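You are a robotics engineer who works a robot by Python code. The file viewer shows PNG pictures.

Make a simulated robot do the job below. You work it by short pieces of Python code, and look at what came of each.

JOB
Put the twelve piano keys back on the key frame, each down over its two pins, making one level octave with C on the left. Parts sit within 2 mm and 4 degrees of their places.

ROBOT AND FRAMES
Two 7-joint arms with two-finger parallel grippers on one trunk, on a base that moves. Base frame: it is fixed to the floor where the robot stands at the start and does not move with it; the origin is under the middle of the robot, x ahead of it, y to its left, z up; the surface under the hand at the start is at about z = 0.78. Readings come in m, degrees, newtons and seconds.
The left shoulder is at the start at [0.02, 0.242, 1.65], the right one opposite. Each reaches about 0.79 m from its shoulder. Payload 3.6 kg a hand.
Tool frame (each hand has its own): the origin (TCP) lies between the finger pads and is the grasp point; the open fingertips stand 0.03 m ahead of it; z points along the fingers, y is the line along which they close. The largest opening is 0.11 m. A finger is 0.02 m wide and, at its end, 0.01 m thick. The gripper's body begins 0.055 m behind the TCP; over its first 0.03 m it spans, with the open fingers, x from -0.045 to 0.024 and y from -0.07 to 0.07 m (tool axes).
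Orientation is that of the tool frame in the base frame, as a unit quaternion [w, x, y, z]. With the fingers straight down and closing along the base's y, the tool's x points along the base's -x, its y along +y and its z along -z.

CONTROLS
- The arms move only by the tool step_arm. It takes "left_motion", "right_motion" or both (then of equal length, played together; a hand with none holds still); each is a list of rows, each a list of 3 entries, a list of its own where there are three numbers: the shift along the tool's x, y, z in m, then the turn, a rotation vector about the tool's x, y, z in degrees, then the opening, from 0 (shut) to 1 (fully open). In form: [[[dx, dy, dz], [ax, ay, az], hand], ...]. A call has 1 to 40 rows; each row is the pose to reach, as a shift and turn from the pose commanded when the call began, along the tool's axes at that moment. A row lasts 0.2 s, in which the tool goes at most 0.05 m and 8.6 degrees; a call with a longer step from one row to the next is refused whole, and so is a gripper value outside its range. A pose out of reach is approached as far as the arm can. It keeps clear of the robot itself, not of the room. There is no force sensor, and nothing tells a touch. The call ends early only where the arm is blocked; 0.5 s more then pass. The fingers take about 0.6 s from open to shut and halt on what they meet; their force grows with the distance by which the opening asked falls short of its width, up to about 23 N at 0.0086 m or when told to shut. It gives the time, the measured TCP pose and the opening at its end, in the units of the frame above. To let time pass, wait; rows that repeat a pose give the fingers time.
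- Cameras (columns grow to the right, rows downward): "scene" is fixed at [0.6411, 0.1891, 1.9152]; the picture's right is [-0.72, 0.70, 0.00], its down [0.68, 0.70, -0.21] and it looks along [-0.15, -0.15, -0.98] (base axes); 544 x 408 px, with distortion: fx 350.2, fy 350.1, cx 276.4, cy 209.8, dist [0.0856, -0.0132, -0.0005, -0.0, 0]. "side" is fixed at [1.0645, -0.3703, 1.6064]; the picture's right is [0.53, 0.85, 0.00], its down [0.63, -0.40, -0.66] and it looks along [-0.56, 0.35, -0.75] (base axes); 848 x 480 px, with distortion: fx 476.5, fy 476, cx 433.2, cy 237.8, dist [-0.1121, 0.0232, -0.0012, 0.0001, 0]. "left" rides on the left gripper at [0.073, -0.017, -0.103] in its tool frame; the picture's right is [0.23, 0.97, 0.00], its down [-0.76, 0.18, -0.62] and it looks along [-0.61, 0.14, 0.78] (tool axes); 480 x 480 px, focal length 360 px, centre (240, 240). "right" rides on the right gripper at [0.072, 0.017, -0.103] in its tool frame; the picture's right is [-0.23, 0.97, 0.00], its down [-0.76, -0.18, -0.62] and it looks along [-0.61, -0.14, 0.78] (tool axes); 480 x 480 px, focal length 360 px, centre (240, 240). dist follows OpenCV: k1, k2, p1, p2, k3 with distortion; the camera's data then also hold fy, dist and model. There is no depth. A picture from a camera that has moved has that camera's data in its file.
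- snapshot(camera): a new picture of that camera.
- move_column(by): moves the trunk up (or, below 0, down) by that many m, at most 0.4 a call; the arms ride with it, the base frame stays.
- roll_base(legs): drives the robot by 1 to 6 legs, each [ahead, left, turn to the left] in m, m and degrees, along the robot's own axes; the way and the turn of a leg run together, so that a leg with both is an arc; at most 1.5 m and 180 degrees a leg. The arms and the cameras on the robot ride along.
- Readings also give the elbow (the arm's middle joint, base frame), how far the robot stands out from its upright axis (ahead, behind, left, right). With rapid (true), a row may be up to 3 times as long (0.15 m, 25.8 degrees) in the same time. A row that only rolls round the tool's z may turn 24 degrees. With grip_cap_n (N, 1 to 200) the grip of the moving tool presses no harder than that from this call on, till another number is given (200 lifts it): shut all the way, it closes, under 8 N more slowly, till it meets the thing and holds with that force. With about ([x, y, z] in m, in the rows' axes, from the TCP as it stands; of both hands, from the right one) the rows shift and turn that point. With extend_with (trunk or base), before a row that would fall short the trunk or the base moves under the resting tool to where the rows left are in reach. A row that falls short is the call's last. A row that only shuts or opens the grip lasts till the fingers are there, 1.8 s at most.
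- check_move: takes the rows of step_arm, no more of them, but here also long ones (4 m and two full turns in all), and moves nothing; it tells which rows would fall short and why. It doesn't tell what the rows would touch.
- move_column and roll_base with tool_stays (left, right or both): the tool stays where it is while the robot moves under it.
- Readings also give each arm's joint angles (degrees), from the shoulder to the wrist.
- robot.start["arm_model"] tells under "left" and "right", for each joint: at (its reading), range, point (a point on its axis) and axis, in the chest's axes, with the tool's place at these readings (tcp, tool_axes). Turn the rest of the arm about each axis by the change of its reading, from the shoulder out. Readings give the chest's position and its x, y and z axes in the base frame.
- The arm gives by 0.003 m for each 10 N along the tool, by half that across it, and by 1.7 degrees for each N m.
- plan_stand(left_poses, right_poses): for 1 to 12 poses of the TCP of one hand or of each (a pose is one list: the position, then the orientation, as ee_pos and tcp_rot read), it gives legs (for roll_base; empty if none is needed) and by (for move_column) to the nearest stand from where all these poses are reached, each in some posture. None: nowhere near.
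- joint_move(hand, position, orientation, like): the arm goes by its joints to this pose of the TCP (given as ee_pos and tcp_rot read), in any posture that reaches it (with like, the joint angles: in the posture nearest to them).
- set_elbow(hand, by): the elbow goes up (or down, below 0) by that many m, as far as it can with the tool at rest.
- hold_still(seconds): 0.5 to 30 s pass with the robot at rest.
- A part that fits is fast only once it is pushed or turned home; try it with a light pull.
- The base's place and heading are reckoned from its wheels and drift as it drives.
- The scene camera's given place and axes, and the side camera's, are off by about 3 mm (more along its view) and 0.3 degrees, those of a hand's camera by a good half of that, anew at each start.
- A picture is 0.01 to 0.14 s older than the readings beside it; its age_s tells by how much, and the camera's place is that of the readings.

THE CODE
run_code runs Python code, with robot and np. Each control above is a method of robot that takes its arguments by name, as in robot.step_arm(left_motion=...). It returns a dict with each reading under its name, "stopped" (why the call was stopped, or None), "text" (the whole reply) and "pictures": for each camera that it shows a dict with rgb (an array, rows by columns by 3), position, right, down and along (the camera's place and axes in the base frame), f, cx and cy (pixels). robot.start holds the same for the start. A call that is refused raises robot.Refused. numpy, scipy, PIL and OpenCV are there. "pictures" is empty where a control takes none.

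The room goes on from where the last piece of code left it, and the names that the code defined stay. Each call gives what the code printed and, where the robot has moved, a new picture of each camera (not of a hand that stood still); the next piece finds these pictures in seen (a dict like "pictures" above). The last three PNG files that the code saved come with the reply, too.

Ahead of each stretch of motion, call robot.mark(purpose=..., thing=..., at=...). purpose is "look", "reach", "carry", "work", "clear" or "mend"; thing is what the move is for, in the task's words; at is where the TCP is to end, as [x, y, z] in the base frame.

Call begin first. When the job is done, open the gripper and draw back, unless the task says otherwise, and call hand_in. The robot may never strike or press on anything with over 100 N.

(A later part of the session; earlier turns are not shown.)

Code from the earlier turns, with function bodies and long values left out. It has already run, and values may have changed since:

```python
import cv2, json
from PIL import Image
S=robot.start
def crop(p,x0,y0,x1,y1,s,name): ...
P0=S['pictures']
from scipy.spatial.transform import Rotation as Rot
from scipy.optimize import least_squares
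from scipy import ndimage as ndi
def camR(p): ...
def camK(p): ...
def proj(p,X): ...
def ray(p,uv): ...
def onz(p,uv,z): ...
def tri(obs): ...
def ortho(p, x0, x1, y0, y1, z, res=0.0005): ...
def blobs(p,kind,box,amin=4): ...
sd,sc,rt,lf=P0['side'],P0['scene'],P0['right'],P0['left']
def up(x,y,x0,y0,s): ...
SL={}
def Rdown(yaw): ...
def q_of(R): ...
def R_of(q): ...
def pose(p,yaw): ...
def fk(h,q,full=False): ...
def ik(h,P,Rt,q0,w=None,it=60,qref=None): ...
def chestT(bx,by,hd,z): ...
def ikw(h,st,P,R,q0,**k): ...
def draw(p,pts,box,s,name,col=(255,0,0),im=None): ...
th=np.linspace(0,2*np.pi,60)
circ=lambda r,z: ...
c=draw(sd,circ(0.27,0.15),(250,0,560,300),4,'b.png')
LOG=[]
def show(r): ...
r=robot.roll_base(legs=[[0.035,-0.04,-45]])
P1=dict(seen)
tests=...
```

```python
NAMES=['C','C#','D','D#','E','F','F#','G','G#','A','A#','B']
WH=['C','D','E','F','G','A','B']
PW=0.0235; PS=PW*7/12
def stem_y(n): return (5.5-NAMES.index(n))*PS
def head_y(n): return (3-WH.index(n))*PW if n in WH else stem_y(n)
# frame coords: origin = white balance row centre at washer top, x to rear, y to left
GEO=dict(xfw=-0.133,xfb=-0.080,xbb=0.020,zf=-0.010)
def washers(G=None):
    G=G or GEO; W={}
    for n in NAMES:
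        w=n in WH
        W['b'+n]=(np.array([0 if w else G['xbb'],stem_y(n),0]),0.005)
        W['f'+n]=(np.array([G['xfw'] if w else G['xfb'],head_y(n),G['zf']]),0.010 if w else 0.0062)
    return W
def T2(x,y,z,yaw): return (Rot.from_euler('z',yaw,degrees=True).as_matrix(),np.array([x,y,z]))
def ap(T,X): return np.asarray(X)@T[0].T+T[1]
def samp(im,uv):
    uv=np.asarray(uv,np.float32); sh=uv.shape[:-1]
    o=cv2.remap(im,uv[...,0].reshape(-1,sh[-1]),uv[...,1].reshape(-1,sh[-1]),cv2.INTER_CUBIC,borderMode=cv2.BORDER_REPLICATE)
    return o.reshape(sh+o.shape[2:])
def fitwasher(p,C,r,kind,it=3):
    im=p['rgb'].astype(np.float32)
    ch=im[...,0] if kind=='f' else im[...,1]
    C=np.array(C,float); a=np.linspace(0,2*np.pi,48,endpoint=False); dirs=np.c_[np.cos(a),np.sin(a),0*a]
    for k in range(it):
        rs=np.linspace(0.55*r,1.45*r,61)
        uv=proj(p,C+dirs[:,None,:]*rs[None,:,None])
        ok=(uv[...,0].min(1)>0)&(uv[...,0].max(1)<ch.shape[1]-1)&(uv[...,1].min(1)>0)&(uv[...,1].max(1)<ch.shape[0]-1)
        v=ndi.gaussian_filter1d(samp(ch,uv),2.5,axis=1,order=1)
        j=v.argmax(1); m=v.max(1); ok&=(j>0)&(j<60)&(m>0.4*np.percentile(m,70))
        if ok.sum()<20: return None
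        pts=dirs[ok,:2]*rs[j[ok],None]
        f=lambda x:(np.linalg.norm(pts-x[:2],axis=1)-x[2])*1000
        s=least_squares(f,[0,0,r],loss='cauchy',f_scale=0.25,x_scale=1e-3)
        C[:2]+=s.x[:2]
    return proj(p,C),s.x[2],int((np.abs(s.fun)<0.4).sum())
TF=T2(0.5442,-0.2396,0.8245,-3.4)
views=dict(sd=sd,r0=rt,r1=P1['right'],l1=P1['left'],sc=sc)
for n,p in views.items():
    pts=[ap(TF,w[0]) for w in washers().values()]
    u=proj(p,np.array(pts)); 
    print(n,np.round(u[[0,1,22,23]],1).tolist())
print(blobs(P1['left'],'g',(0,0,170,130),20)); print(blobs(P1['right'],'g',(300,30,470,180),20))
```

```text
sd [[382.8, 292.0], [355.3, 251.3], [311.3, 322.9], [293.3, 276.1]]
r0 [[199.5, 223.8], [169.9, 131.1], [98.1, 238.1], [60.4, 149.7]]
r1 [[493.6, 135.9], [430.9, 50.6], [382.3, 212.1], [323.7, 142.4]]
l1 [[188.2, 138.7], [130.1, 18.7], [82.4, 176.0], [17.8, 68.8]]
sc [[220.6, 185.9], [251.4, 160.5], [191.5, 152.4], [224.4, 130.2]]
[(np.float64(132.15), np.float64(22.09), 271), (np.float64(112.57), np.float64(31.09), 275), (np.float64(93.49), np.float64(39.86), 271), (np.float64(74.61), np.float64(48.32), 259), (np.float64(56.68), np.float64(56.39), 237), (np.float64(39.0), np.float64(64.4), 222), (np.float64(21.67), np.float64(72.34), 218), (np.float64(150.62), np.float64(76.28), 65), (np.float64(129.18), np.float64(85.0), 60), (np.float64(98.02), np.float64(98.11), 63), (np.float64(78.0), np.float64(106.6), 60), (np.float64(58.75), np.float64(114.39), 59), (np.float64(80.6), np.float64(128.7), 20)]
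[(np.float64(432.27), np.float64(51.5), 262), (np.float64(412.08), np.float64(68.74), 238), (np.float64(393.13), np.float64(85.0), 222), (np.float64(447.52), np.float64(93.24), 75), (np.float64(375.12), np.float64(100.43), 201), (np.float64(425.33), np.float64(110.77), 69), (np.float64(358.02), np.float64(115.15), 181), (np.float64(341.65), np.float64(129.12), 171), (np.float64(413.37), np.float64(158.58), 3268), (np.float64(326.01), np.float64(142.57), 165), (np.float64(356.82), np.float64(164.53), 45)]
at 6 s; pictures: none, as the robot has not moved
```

```python
def adj(p,d):
    q=dict(p); R=camR(p)@Rot.from_rotvec(np.radians(d[3:6])).as_matrix().T
    q['position']=p['position']+np.array(d[:3])*1e-3; q['right'],q['down'],q['along']=R; return q
def detect(p,T,names=None,shift=None,minn=24):
    O={}
    for n,(c,r) in washers().items():
        if names is not None and n not in names: continue
        C=ap(T,c)
        if shift is not None: C=onz(p,proj(p,C)+shift,C[2])[0]
        u=proj(p,C)
        if not(3<u[0]<p['rgb'].shape[1]-3 and 3<u[1]<p['rgb'].shape[0]-3): continue
        o=fitwasher(p,C,r,n[0])
        if o is not None and o[2]>=minn and abs(o[1]/r-1)<0.2: O[n]=o
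    return O
OB={}
for n,sh in dict(sd=(0,0),r0=(-0.5,0),r1=(1.3,1),l1=(3,3.4),sc=(-0.7,1)).items():
    OB[n]=detect(views[n],TF,shift=np.array(sh),minn=22)
    print(n,{k:(np.round(v[0]-proj(views[n],ap(TF,washers()[k][0])),1).tolist(),round(v[1]*1e3,1),v[2]) for k,v in OB[n].items()})
```

```text
sd {'bC': ([-0.4, -0.4], np.float64(5.8), 29), 'fC': ([-0.3, 0.1], np.float64(9.4), 23), 'fC#': ([-0.2, -0.3], np.float64(6.6), 29), 'bD': ([-0.3, -0.6], np.float64(6.0), 23), 'bD#': ([-0.3, -0.5], np.float64(5.6), 28), 'fD#': ([-0.2, -0.3], np.float64(6.7), 25), 'bF': ([-0.3, -0.5], np.float64(5.7), 25), 'fF': ([-0.5, -0.1], np.float64(10.0), 27), 'bF#': ([-0.3, -0.6], np.float64(5.9), 29), 'fF#': ([-0.4, -0.1], np.float64(6.5), 23), 'bG#': ([-0.2, -0.5], np.float64(6.0), 32), 'fG#': ([-0.4, -0.2], np.float64(6.5), 24), 'bA': ([-0.1, -0.5], np.float64(5.9), 24), 'bA#': ([-0.3, -0.4], np.float64(5.9), 25), 'fA#': ([-0.2, -0.2], np.float64(6.5), 23), 'bB': ([-0.3, -0.4], np.float64(5.9), 31)}
r0 {'bC': ([-1.0, -0.3], np.float64(5.9), 35), 'fC': ([-0.4, 0.7], np.float64(9.6), 29), 'fC#': ([-0.6, -0.0], np.float64(6.3), 31), 'bD': ([-0.9, -0.3], np.float64(5.9), 34), 'fD': ([-0.3, 0.6], np.float64(9.8), 33), 'fD#': ([-0.3, -0.1], np.float64(6.4), 32), 'bE': ([-0.5, -0.4], np.float64(5.8), 37), 'fE': ([0.1, 0.5], np.float64(9.7), 32), 'fF': ([0.3, 0.4], np.float64(9.7), 35), 'fF#': ([-0.0, 0.0], np.float64(6.6), 25), 'fG': ([0.4, 0.4], np.float64(9.8), 38), 'bG#': ([-0.5, -0.5], np.float64(5.9), 26), 'fG#': ([0.4, -0.5], np.float64(6.2), 30), 'fA': ([0.5, 0.3], np.float64(9.9), 34), 'fA#': ([0.4, -0.5], np.float64(6.4), 22), 'fB': ([0.8, 0.3], np.float64(10.0), 32)}
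r1 {'fC': ([1.4, 1.2], np.float64(9.8), 34), 'fC#': ([1.2, 0.3], np.float64(6.5), 29), 'fD': ([1.6, 1.1], np.float64(9.8), 39), 'fD#': ([1.3, 0.1], np.float64(6.4), 32), 'fE': ([1.9, 0.9], np.float64(9.8), 35), 'fF': ([2.1, 0.8], np.float64(9.9), 35), 'fG': ([2.1, 0.6], np.float64(9.7), 36), 'fG#': ([2.3, -0.1], np.float64(6.8), 24), 'fA': ([2.2, 0.4], np.float64(9.7), 35), 'fA#': ([2.2, -0.1], np.float64(6.5), 30), 'bB': ([1.9, -0.6], np.float64(6.0), 28), 'fB': ([2.5, 0.3], np.float64(9.8), 36)}
l1 {'bC': ([2.4, 2.3], np.float64(5.9), 36), 'fC': ([2.1, 3.6], np.float64(9.4), 33), 'bC#': ([2.5, 2.2], np.float64(5.8), 38), 'fC#': ([2.6, 2.7], np.float64(6.3), 37), 'bD': ([2.5, 2.4], np.float64(5.9), 36), 'fD': ([2.8, 3.6], np.float64(9.7), 42), 'bD#': ([2.5, 2.2], np.float64(5.8), 30), 'fD#': ([2.6, 2.7], np.float64(6.4), 37), 'bE': ([2.5, 2.4], np.float64(5.9), 36), 'fE': ([2.9, 3.6], np.float64(9.8), 39), 'bF': ([2.6, 2.5], np.float64(6.0), 37), 'fF': ([3.1, 3.7], np.float64(9.8), 42), 'fF#': ([2.8, 3.0], np.float64(6.5), 31), 'bG': ([2.7, 2.7], np.float64(6.0), 26), 'fG': ([3.3, 3.8], np.float64(9.9), 36), 'bG#': ([2.8, 2.6], np.float64(6.0), 32), 'fG#': ([3.0, 3.0], np.float64(6.5), 28), 'fA': ([3.5, 3.8], np.float64(9.9), 34), 'bA#': ([3.0, 2.6], np.float64(6.0), 25), 'fA#': ([3.4, 3.2], np.float64(6.5), 34), 'fB': ([3.9, 3.9], np.float64(9.8), 36)}
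sc {'bC': ([-0.9, 0.8], np.float64(5.6), 35), 'fC': ([-0.9, 1.0], np.float64(9.3), 22), 'bC#': ([-0.6, 1.2], np.float64(5.1), 28), 'fC#': ([-0.6, 1.0], np.float64(5.8), 34), 'bD': ([-1.0, 0.6], np.float64(5.9), 32), 'fD': ([-0.9, 1.2], np.float64(9.4), 26), 'bD#': ([-0.8, 0.8], np.float64(5.2), 28), 'fD#': ([-0.7, 1.1], np.float64(6.0), 36), 'bE': ([-0.8, 0.8], np.float64(5.7), 27), 'fE': ([-0.8, 1.1], np.float64(9.1), 26), 'bF': ([-0.8, 0.9], np.float64(5.5), 26), 'fF': ([-0.7, 1.2], np.float64(9.5), 32), 'bF#': ([-0.3, 1.1], np.float64(5.0), 23), 'fF#': ([-0.6, 1.1], np.float64(6.0), 33), 'bG': ([-0.8, 0.8], np.float64(5.6), 35), 'fG': ([-0.6, 1.2], np.float64(9.5), 30), 'bG#': ([-0.7, 0.9], np.float64(5.5), 32), 'fG#': ([-0.5, 1.0], np.float64(6.0), 30), 'fA': ([-0.7, 1.3], np.float64(9.7), 26), 'bA#': ([-0.7, 0.9], np.float64(5.5), 26), 'bB': ([-0.4, 0.9], np.float64(5.3), 28), 'fB': ([-0.5, 1.1], np.float64(9.7), 25)}
at 6 s; pictures: none, as the robot has not moved
```

```python
vn=['sd','r0','r1','l1','sc']
def resid(x):
    G=dict(zip(GEO.keys(),x[:4]*1e-3)); W=washers(G); T=T2(*(x[4:7]*1e-3),x[7]); sca=x[8]; out=[]
    for i,n in enumerate(vn):
        d=x[9+6*i:15+6*i]; q=adj(views[n],d)
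        for k,o in OB[n].items():
            c=W[k][0]*np.array([1,sca,1]); out+=list((proj(q,ap(T,c))-o[0])/0.15)
        sp=dict(sd=3,sc=3,r0=2,r1=5,l1=5)[n]; out+=list(d[:3]/np.array([sp,sp,2.5]))+list(d[3:]/0.35)
    return np.array(out)
x0=np.r_[np.array(list(GEO.values()))*1e3,544.2,-239.6,824.5,-3.4,1,np.zeros(30)]
s=least_squares(resid,x0,loss='soft_l1'); x=s.x
cov=np.linalg.inv(s.jac.T@s.jac); print(x[:9],np.sqrt(np.diag(cov))[:9],np.std(s.fun))
print(x[9:].reshape(5,6))
GEO.update(zip(GEO.keys(),x[:4]*1e-3)); TF=T2(*(x[4:7]*1e-3),x[7])
VA={n:adj(views[n],x[9+6*i:15+6*i]) for i,n in enumerate(vn)}
def inv(T,X): return (np.asarray(X)-T[1])@T[0]
def pinh(p,k,uv,T=None):
    T=T or TF
    c=ap(T,washers()[k][0]); f=lambda h:proj(p,c+[0,0,h[0]])-np.array(uv)
    s=least_squares(f,[0.02],x_scale=0.01); return round((s.x[0]+washers()[k][0][2])*1e3,1),np.round(s.fun,1)
L=lambda x,y:up(x,y,0,0,5); Rr=lambda x,y:up(x,y,0,70,5); Sd=lambda x,y:up(x,y,250,210,5)
print('bal',pinh(VA['l1'],'bA#',L(482,1011)),pinh(VA['l1'],'bG#',L(577,973)),pinh(VA['r0'],'bG#',Rr(626,946)),pinh(VA['r0'],'bD#',Rr(859,917)),pinh(VA['sd'],'bE',Sd(529,417)),pinh(VA['sd'],'bG',Sd(429,460)))
print('front',pinh(VA['l1'],'fB',L(68,386)),pinh(VA['r0'],'fB',Rr(279,436)),pinh(VA['r0'],'fF#',Rr(611,584)),pinh(VA['r1'],'fC#',up(1344,401,120,0,4)),pinh(VA['sd'],'fC#',Sd(552,272)))
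for nm,o in dict(cheekL=[(VA['l1'],L(888,487)),(VA['r0'],Rr(976,624)),(VA['sd'],Sd(622,284))],
   cheekR=[(VA['r0'],Rr(362,711)),(VA['sd'],Sd(228,452)),(VA['r1'],up(948,793,120,0,4))],
   back=[(VA['l1'],L(672,1273)),(VA['sd'],Sd(421,868))],back2=[(VA['l1'],L(1212,1192)),(VA['sd'],Sd(876,722))]).items():
    X,r=tri(o); print(nm,inv(TF,X)*1e3,r)
```

```text
[-132.3702  -79.7334   19.9462  -10.8316  547.1969 -239.8514  824.484    -3.297     0.9964] [0.4506 0.2805 0.1329 0.2853 1.9627 1.8671 2.7861 0.173  0.0036] 0.6693526368811246
[[ 0.5218 -0.4079 -1.4957  0.0246 -0.1395 -0.0303]
 [ 0.0459  0.183   2.596   0.0368 -0.1267  0.2483]
 [-2.2794 -0.1984  0.8655 -0.1143 -0.2938 -0.1346]
 [ 2.208  -1.3383 -1.7272 -0.0293  0.2101 -0.3581]
 [-0.6099  0.5387  0.0858 -0.0406  0.1009  0.2607]]
bal (np.float64(32.2), array([-0.8, -0.5])) (np.float64(30.1), array([-0.4, -0.2])) (np.float64(31.8), array([-0.5, -0.2])) (np.float64(32.9), array([-0.2, -0.1])) (np.float64(32.4), array([-0.3,  0.1])) (np.float64(32.2), array([-0.3,  0.1]))
front (np.float64(7.1), array([0.2, 0.3])) (np.float64(7.8), array([-0.3, -0.3])) (np.float64(7.4), array([-0.6, -0.3])) (np.float64(8.8), array([ 0.6, -0.9])) (np.float64(8.0), array([-0.1,  0. ]))
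cheekL [-55.4013  84.8655  13.0656] [array([-1.39,  0.17]), array([-0.02, -0.2 ]), array([0.77, 0.  ])]
cheekR [-54.9038 -85.6899  11.5342] [array([-0.74,  0.39]), array([0.17, 0.14]), array([ 0.19, -0.65])]
back [135.376  -82.5702  -0.9879] [array([ 0.18, -0.  ]), array([-0.15, -0.02])]
back2 [161.5418  83.3464   0.0302] [array([0.34, 0.02]), array([-0.28,  0.03])]
at 6 s; pictures: none, as the robot has not moved
```

```python
hd=np.radians(-36.3); w=np.array([-0.004,-0.04])
leg=[float(w@[np.cos(hd),np.sin(hd)]),float(w@[-np.sin(hd),np.cos(hd)]),0.0]; print(leg)
robot.mark(purpose='reach',thing='piano keys and key frame (take a stand that reaches both)',at=[0.477,-0.106,0.93])
r=robot.roll_base(legs=[leg]); show(r); LOG.append(r)
if r['stopped'] is None:
    r=robot.move_column(by=-0.21); show(r); LOG.append(r)
```

```text
[0.02045681402297472, -0.03460518400513751, 0.0]
stopped None t 7.9
left [0.4763, -0.1048, 1.1375] [-36.25   0.11  -0.04] w 0.1102 q [10.1, -2.0, 4.1, 81.9, 34.1, -112.4, 32.9] el [0.2357, 0.0496, 1.348]
right [0.2555, -0.3272, 1.1319] [-36.25   0.     0.  ] w 0.11 q [9.1, -4.5, -29.8, 80.3, 36.4, -110.2, 65.8] el [-0.0298, -0.2951, 1.3478]
base [0.0125, -0.0761, -36.2] chest [0.0121, -0.0759, 1.6502]
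stopped None t 11.0
left [0.4767, -0.1048, 0.93] [-36.25   0.     0.  ] w 0.1102 q [10.0, -2.2, 4.4, 83.1, 34.0, -112.5, 32.8] el [0.2334, 0.0492, 1.1367]
right [0.2551, -0.3249, 0.9207] [-36.25   0.     0.  ] w 0.11 q [9.0, -4.5, -29.9, 81.2, 36.0, -110.3, 65.9] el [-0.0305, -0.2933, 1.1416]
base [0.0125, -0.0758, -36.2] chest [0.0158, -0.0801, 1.4414]
at 11 s; pictures: scene, right, left, side
```

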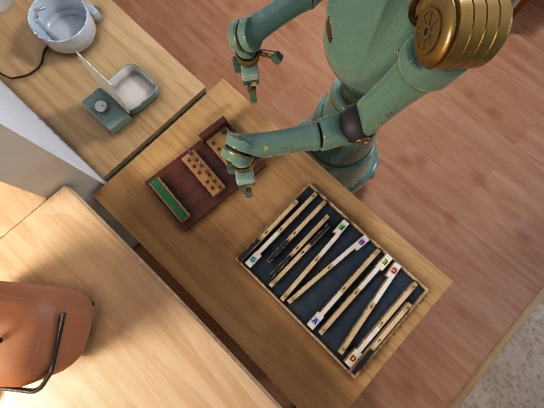

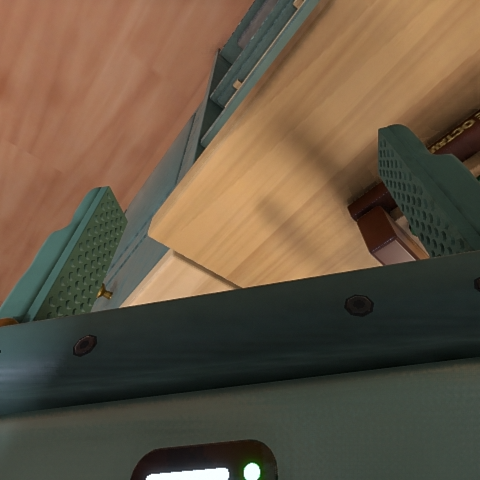

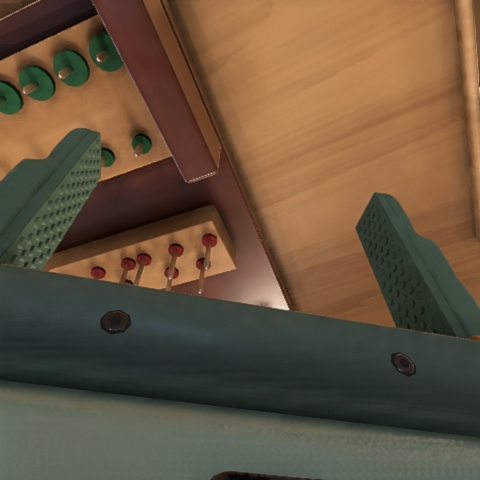

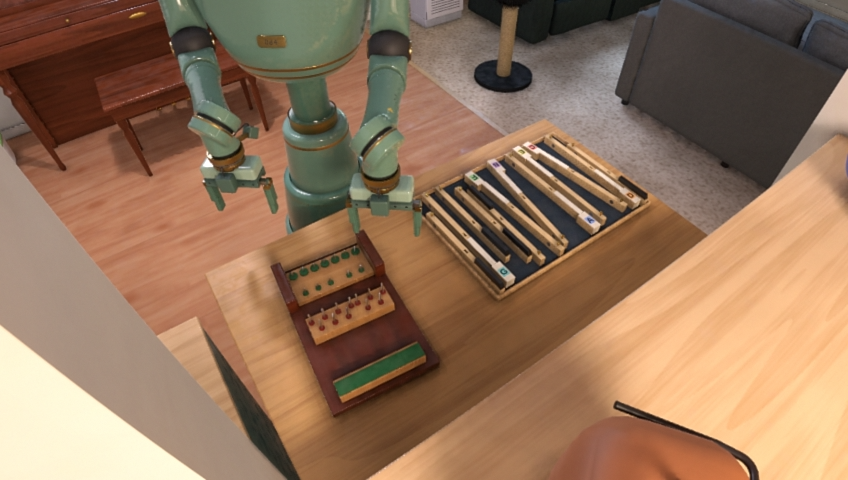

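```python
P2=dict(seen); r2=r
def mount(p,r,h):
    R=R_of(r[h+'_tcp_rot']).as_matrix(); q=dict(p)
    q['position']=(p['position']-np.array(r[h+'_ee_pos']))@R
    q['right'],q['down'],q['along']=camR(p)@R
    return q
M0=mount(P0['left'],S,'left'); print({k:M0[k] for k in('position','right','down','along')})
M2=mount(P2['left'],r2,'left'); print({k:M2[k] for k in('position','right','down','along')})
pts=[]
for sy in(-1,1):
    for sx in(-1,1):
        for z in np.arange(0.03,-0.03,-0.005): pts.append([0.01*sx,sy*0.0551,z])
        pts.append([0.01*sx,sy*0.0651,0.03])
draw(M2,pts,(0,110,130,280),7,'a.png'); draw(M2,pts,(340,175,480,345),7,'b.png')
print(proj(M2,np.array([[.01,-.0551,.03],[-.01,-.0551,.03],[.01,.0551,.03],[-.01,.0551,.03]])))
```

```text
{'position': array([ 0.0724, -0.0152, -0.1033]), 'right': array([0.2265, 0.974 , 0.0016]), 'down': array([-0.7607,  0.178 , -0.6242]), 'along': array([-0.6083,  0.1402,  0.7812])}
{'position': array([ 0.0724, -0.0165, -0.1022]), 'right': array([ 0.2285,  0.9735, -0.0004]), 'down': array([-0.7622,  0.1786, -0.6222]), 'along': array([-0.6056,  0.1425,  0.7829])}
[[102.226  129.5351]
 [102.3739 175.7375]
 [371.7847 187.8237]
 [351.9582 225.2753]]
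at 11 s; pictures: a.png, b.png
```

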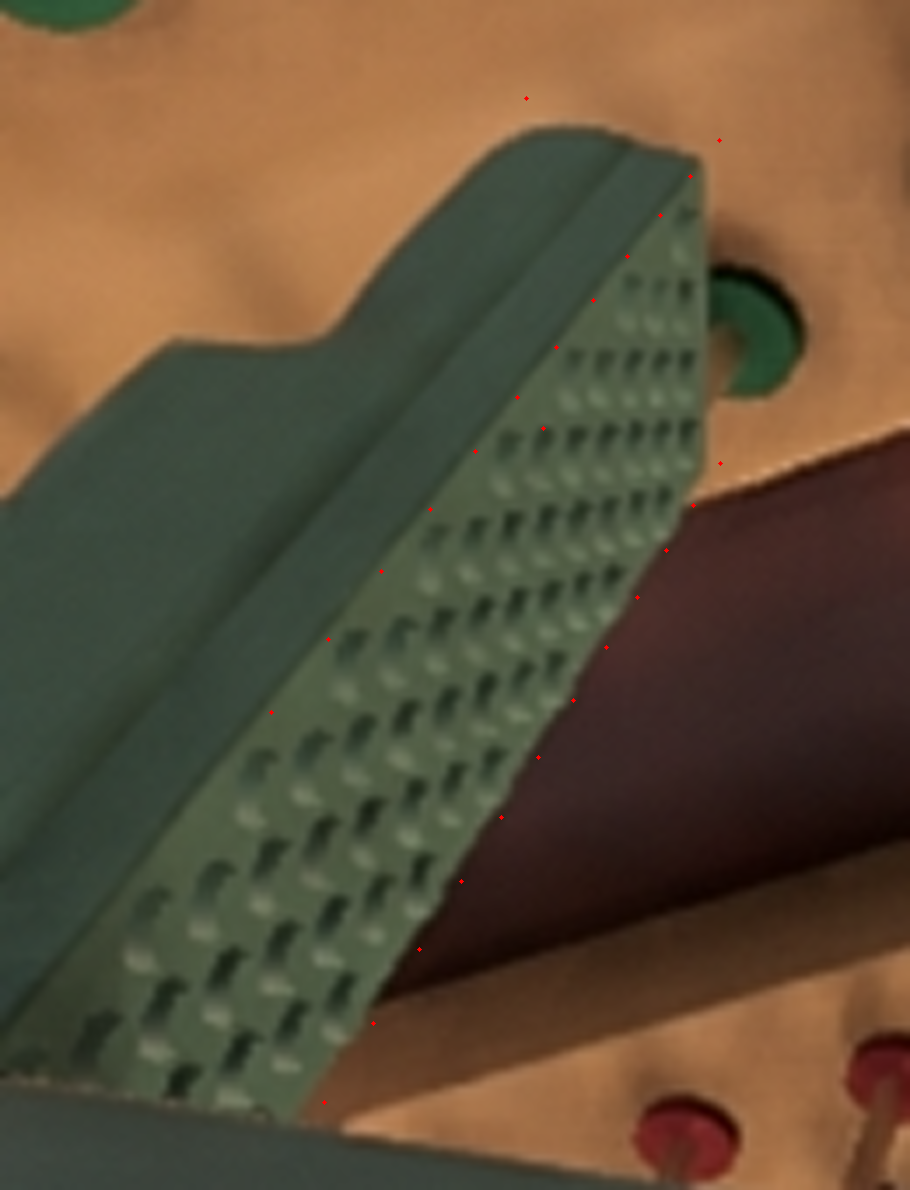

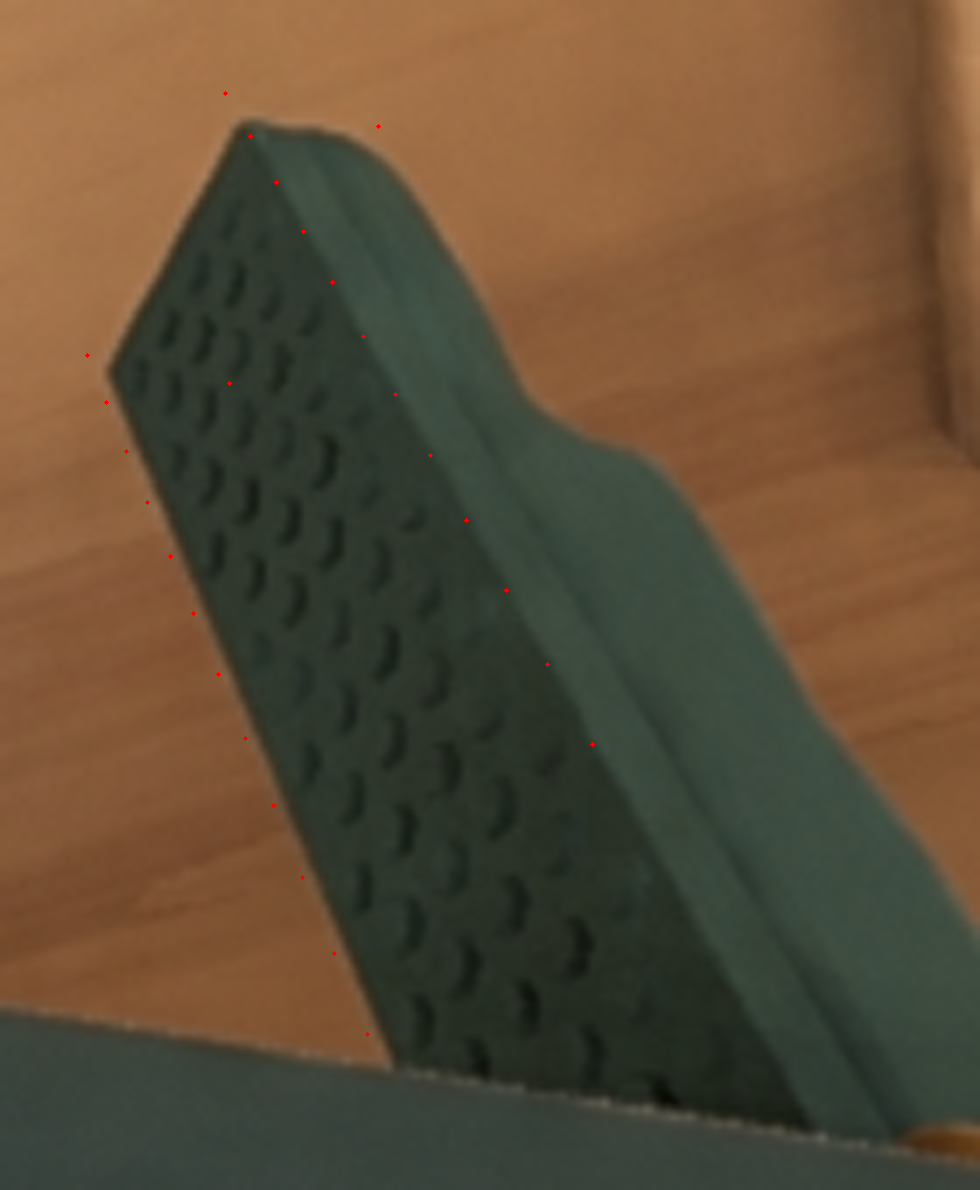

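```python
MNT={'left':dict(position=np.array([0.0726,-0.0167,-0.103]),right=M2['right'],down=M2['down'],along=M2['along'],f=360.4,cx=240.,cy=240.)}
Mr=mount(P2['right'],r2,'right'); MNT['right']=dict(position=np.array([0.072,0.017,-0.103]),right=Mr['right'],down=Mr['down'],along=Mr['along'],f=360.4,cx=240.,cy=240.)
def camat(h,P,R,M=None):
    M=M or MNT[h]; q=dict(M); Rm=R.as_matrix(); q['position']=P+Rm@M['position']; q['right'],q['down'],q['along']=camR(M)@Rm.T; return q
def ease(t,t0,t1,ra=3.0):
    T=t1-t0; a=min(ra,T/2); u=np.clip(t-t0,0,T)
    g=lambda v:0.5*(v-a/np.pi*np.sin(np.pi*v/a))
    s=np.where(u<a,g(u),np.where(u>T-a,(T-a)-g(T-u),a/2+(u-a)))
    return s/(T-a)
CMD={h:[np.array(r2[h+'_ee_pos']),R_of(r2[h+'_tcp_rot']),1.0] for h in('left','right')}
CMD['left'][1]=Rdown(-36.25); CMD['right'][1]=Rdown(-36.25)
CMD['left'][0]=np.array([0.4765,-0.1050,0.9295]); CMD['right'][0]=np.array([0.2553,-0.326,0.9213])
def plan(h,segs,n=None,grip=None):
    """segs: (t0,t1,dP,rotvec_deg world[,ramp]); grip: (t0,t1,value) list"""
    P0_,R0,g0=CMD[h]; n=n or int(np.ceil(max([s[1] for s in segs]+[g[1] for g in grip or []])))
    rows=[];poses=[]
    for t in range(1,n+1):
        P=P0_.copy();R=R0;g=g0
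        for s in segs:
            e=float(ease(t,s[0],s[1],s[4] if len(s)>4 else 3.0))
            P=P+e*np.array(s[2],float)
            if s[3] is not None: R=Rot.from_rotvec(np.radians(s[3])*e)*R
        for a,b,v in grip or []:
            if t>a: g=g+(v-g)*min(1,(t-a)/(b-a))
        poses.append((P,R,g))
        rows.append([[float(v) for v in R0.inv().apply(P-P0_)],[float(v) for v in (R0.inv()*R).as_rotvec(degrees=True)],float(g)])
    pp=[(P0_,R0,g0)]+poses
    ms=max(np.linalg.norm(b[0]-a[0]) for a,b in zip(pp,pp[1:])); ma=max(np.degrees((b[1]*a[1].inv()).magnitude()) for a,b in zip(pp,pp[1:]))
    assert ms<=0.0499 and ma<=8.59,(ms,ma)
    return rows,poses
HIST=[]
def run(pl,check=False,**kw):
    a={h+'_motion':v[0] for h,v in pl.items()}
    if check: 
        o=robot.check_move(**a); print(o['text']); return o
    r=robot.step_arm(**a,**kw)
    for h,v in pl.items(): CMD[h]=list(v[1][-1])
    HIST.append((r,{h:list(CMD[h]) for h in CMD}))
    print('stopped',r['stopped'],'t',r['time_s'],'chest',r['chest position'])
    for h in pl:
        R=R_of(r[h+'_tcp_rot'])
        print(h,'cmd',CMD[h][0],'meas-cmd mm',np.round((np.array(r[h+'_ee_pos'])-CMD[h][0])*1e3,1),'deg',np.round((R*CMD[h][1].inv()).as_rotvec(degrees=True),2),'w',r[h+'_width'],'q',r[h+'_joint angles'],'el',r[h+'_elbow'])
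    return r
Robs=Rot.from_euler('z',2,degrees=True)*Rot.from_euler('y',-58,degrees=True)*Rdown(0)
Cobs=np.array([0.19,-0.219,0.895]); Pobs=Cobs-Robs.apply(MNT['right']['position']); print(Pobs,Pobs+Robs.apply([0,0,0.03]),Pobs+Robs.apply([0,0,-0.19]))
q=camat('right',Pobs,Robs); q['rgb']=P2['right']['rgb']
pts=[ap(TF,w[0]) for w in washers().values()]+[ap(TF,[-0.155,y,z]) for y in np.linspace(-.082,.082,8) for z in(0,0.024,0.036,0.06)]
draw(q,pts,(0,0,480,480),2,'a.png',(255,255,0))
KEYS=dict(k5=181.9,D=181.3,C=8.5,E=1.8,A=181.8,B=-4.8,F=3.9,k4=1.1,k3=181.9,k2=181.6,G=181.8,k1=181.9)
def uvec(a): return np.array([np.cos(np.radians(a)),np.sin(np.radians(a)),0])
PF=SL['F']-0.026*uvec(KEYS['F']); PF[2]=0.89
n=22
pl=dict(left=plan('left',[(0,18,(PF-CMD['left'][0])*[1,1,0],None),(10,22,(PF-CMD['left'][0])*[0,0,1],None),(0,21,[0,0,0],[0,0,-176.1+36.25])],n,grip=[(8,18,0.026/0.11)]),
        right=plan('right',[(6,22,Pobs-CMD['right'][0],None),(6,20,[0,0,0],(Robs*CMD['right'][1].inv()).as_rotvec(degrees=True))],n))
run(pl,check=True)
```

```text
[ 0.316  -0.2316  0.9015] [ 0.3414 -0.2307  0.8856] [ 0.155  -0.2372  1.0022]
every row is in reach
at 11 s; pictures: scene, side, a.png
```

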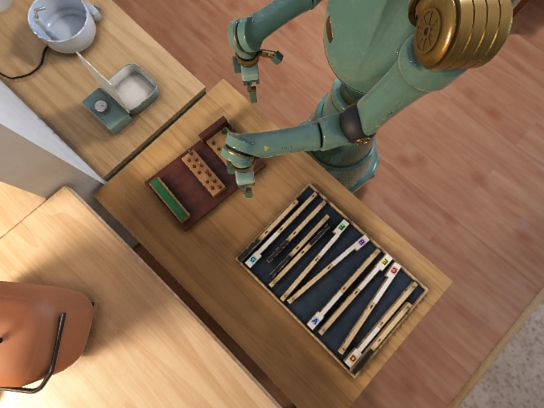

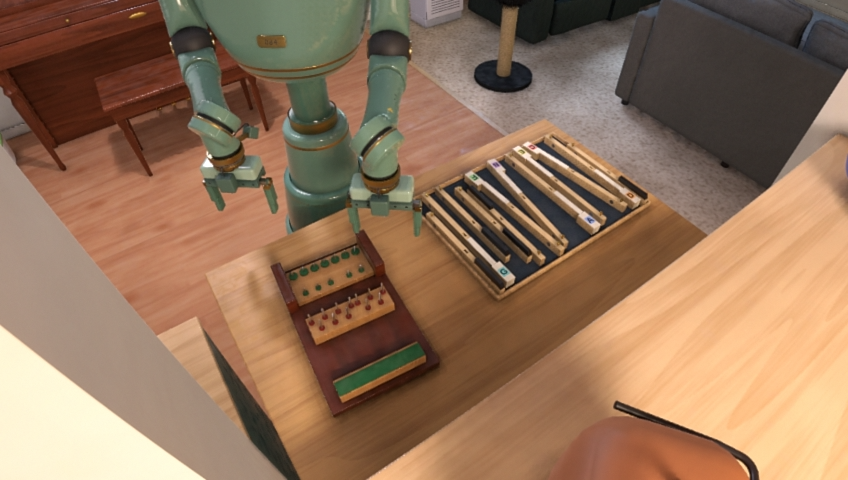

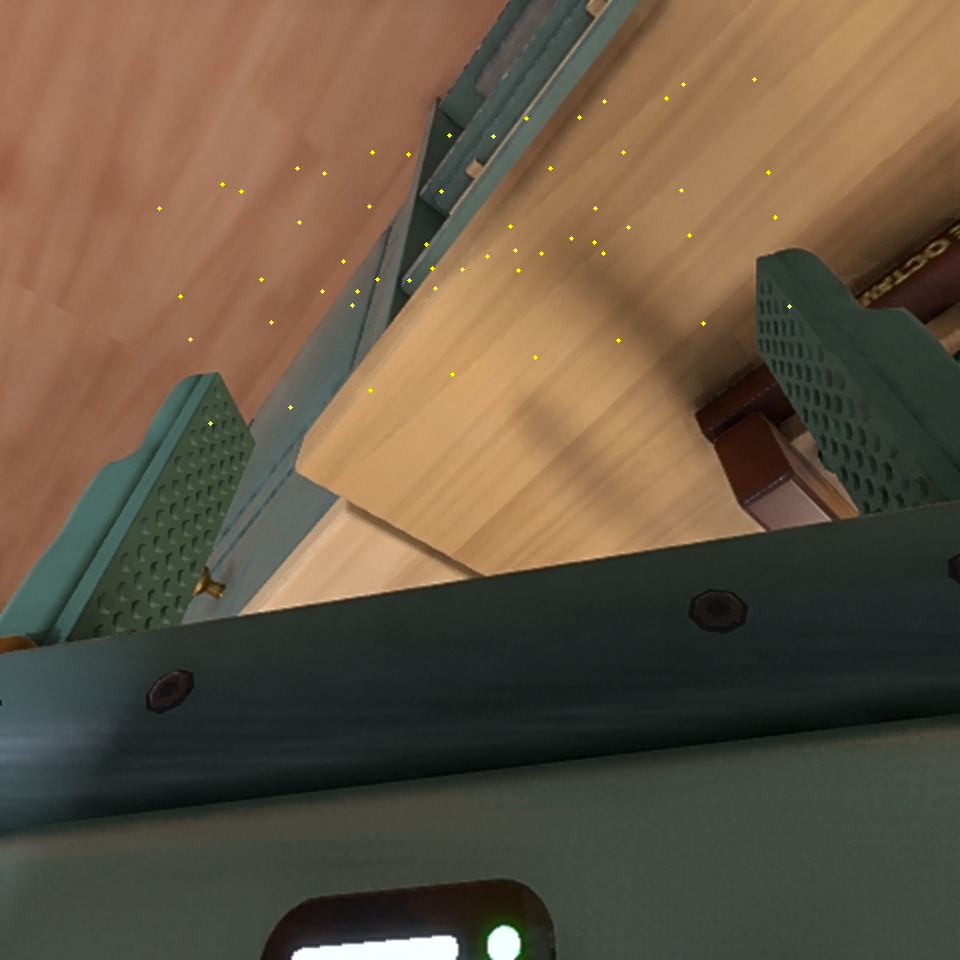

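```python
Robs=Rot.from_euler('z',11,degrees=True)*Rot.from_euler('y',-58,degrees=True)*Rdown(0)
Cobs=np.array([0.192,-0.255,0.895]); Pobs=Cobs-Robs.apply(MNT['right']['position']); print(Pobs,Pobs+Robs.apply([0,0,0.03]),Pobs+Robs.apply([0,0,-0.19]))
pl=dict(left=plan('left',[(0,18,(PF-CMD['left'][0])*[1,1,0],None),(10,22,(PF-CMD['left'][0])*[0,0,1],None),(0,21,[0,0,0],[0,0,-176.1+36.25])],n,grip=[(8,18,0.026/0.11)]),
        right=plan('right',[(5,22,Pobs-CMD['right'][0],None),(5,21,[0,0,0],(Robs*CMD['right'][1].inv()).as_rotvec(degrees=True))],n))
o=run(pl,check=True)
if 'every row' in o['text']:
    robot.mark(purpose='reach',thing='key F',at=[float(v) for v in PF])
    r=run(pl); P3={k:v for k,v in r['pictures'].items()}; r3=r
```

```text
[ 0.3184 -0.2477  0.9015] [ 0.3434 -0.2429  0.8856] [ 0.1603 -0.2785  1.0022]
every row is in reach
stopped None t 15.6 chest [0.0169, -0.0794, 1.4394]
left cmd [0.4614 0.2124 0.89  ] meas-cmd mm [-0.6  1.1 -0.9] deg [-0.23  0.11 -0.12] w 0.0261 q [-27.3, 45.1, 2.4, 88.2, 67.3, -73.2, -123.1] el [0.244, 0.3293, 1.2343]
right cmd [ 0.3184 -0.2477  0.9015] meas-cmd mm [ 0.1 -0.2  0.7] deg [-0.13  0.22  0.09] w 0.11 q [7.6, 11.3, -57.3, 74.5, -6.0, -14.3, 28.3] el [-0.0876, -0.3481, 1.1331]
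at 16 s; pictures: scene, right, left, side
```

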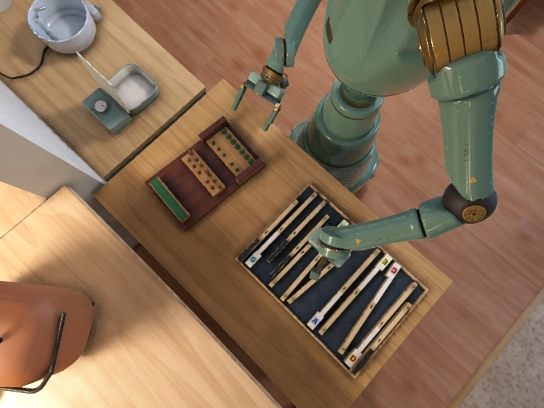

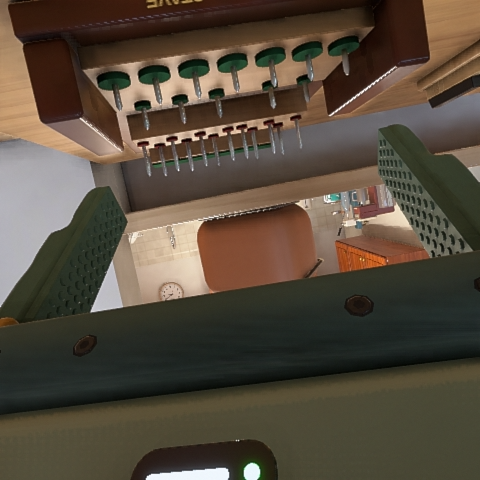

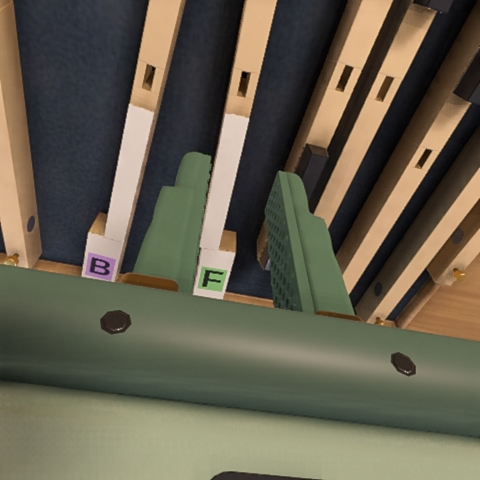

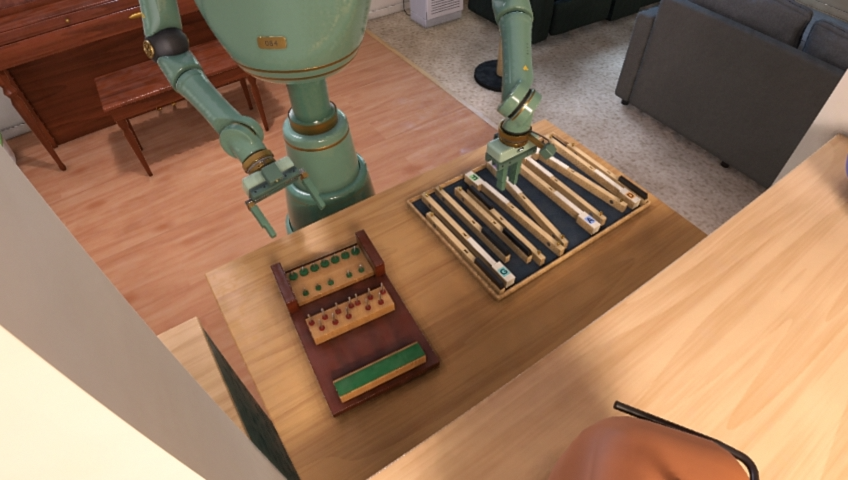

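```python
robot.mark(purpose='reach',thing='key F',at=[float(v) for v in PF])
r=robot.move_column(by=-0.22,tool_stays='both'); show(r); LOG.append(r); r4=r
```

```text
stopped None t 19.4
left [0.4613, 0.2134, 0.8889] [-176.1    -0.01    0.23] w 0.0261 q [-61.8, 52.2, 50.4, 127.2, 95.4, -96.6, -104.7] el [0.2338, 0.3833, 1.1396]
right [0.3188, -0.248, 0.9027] [ 11.04 -57.76  -0.06] w 0.11 q [12.8, 19.2, -56.6, 126.3, 18.2, -66.9, 36.8] el [-0.0903, -0.4015, 0.9189]
base [0.0126, -0.0758, -36.2] chest [0.048, -0.1012, 1.2208]
at 19 s; pictures: scene, side
```

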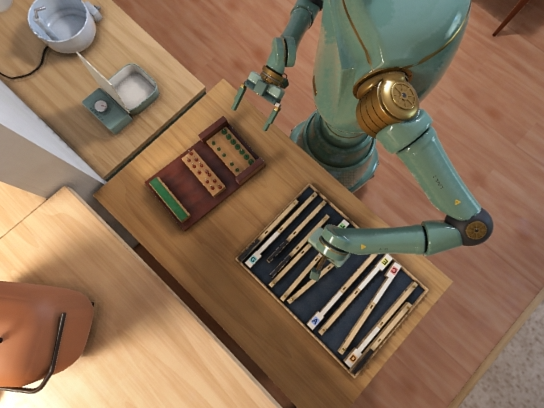

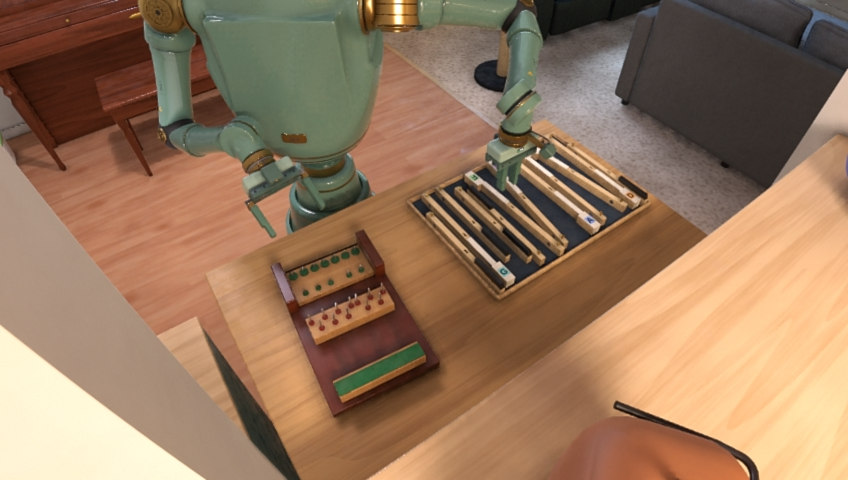

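```python
def snap(c):
    o=robot.snapshot(camera=c); return o['pictures'][c]
L4=snap('left'); R4=snap('right')
for h,p in(('left',L4),('right',R4),('left',P3['left']),('right',P3['right'])):
    q=camat(h,CMD[h][0],CMD[h][1]); print(h,(p['position']-q['position'])*1e3,Rot.from_matrix(camR(p).T@camR(q)).as_rotvec(degrees=True))
crop(L4,80,0,400,310,4,'a.png')
im=cv2.resize(R4['rgb'][10:200,70:400],None,fx=5,fy=5,interpolation=cv2.INTER_CUBIC)[::-1,::-1]; Image.fromarray(im.copy()).save('b.png')
Image.fromarray(ortho(L4,0.32,0.54,0.11,0.31,0.8125,0.0002)).save('c.png')
```

```text
Traceback (most recent call last):
  File "code19", line 5, in <module>
    for h,p in(('left',L4),('right',R4),('left',P3['left']),('right',P3['right'])):
                                                ~~^^^^^^^^
KeyError: 'left'
at 19 s; pictures: none, as the robot has not moved
```

```python
print(r3['pictures'].keys(), seen.keys())
for h,p in(('left',L4),('right',R4)):
    q=camat(h,CMD[h][0],CMD[h][1]); print(h,(p['position']-q['position'])*1e3,Rot.from_matrix(camR(p).T@camR(q)).as_rotvec(degrees=True))
crop(L4,80,0,400,310,4,'a.png')
im=cv2.resize(R4['rgb'][10:200,70:400],None,fx=5,fy=5,interpolation=cv2.INTER_CUBIC)[::-1,::-1]; Image.fromarray(im.copy()).save('b.png')
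Image.fromarray(ortho(L4,0.32,0.54,0.11,0.31,0.8125,0.0002)).save('c.png')
```

```text
dict_keys([]) dict_keys(['scene', 'right', 'left', 'side'])
left [ 0.065   1.7941 -0.7   ] [-0.1533  0.0308 -0.0547]
right [-0.4 -0.1  0.4] [-0.1271  0.3277 -0.1046]
at 19 s; pictures: a.png, b.png, c.png
```

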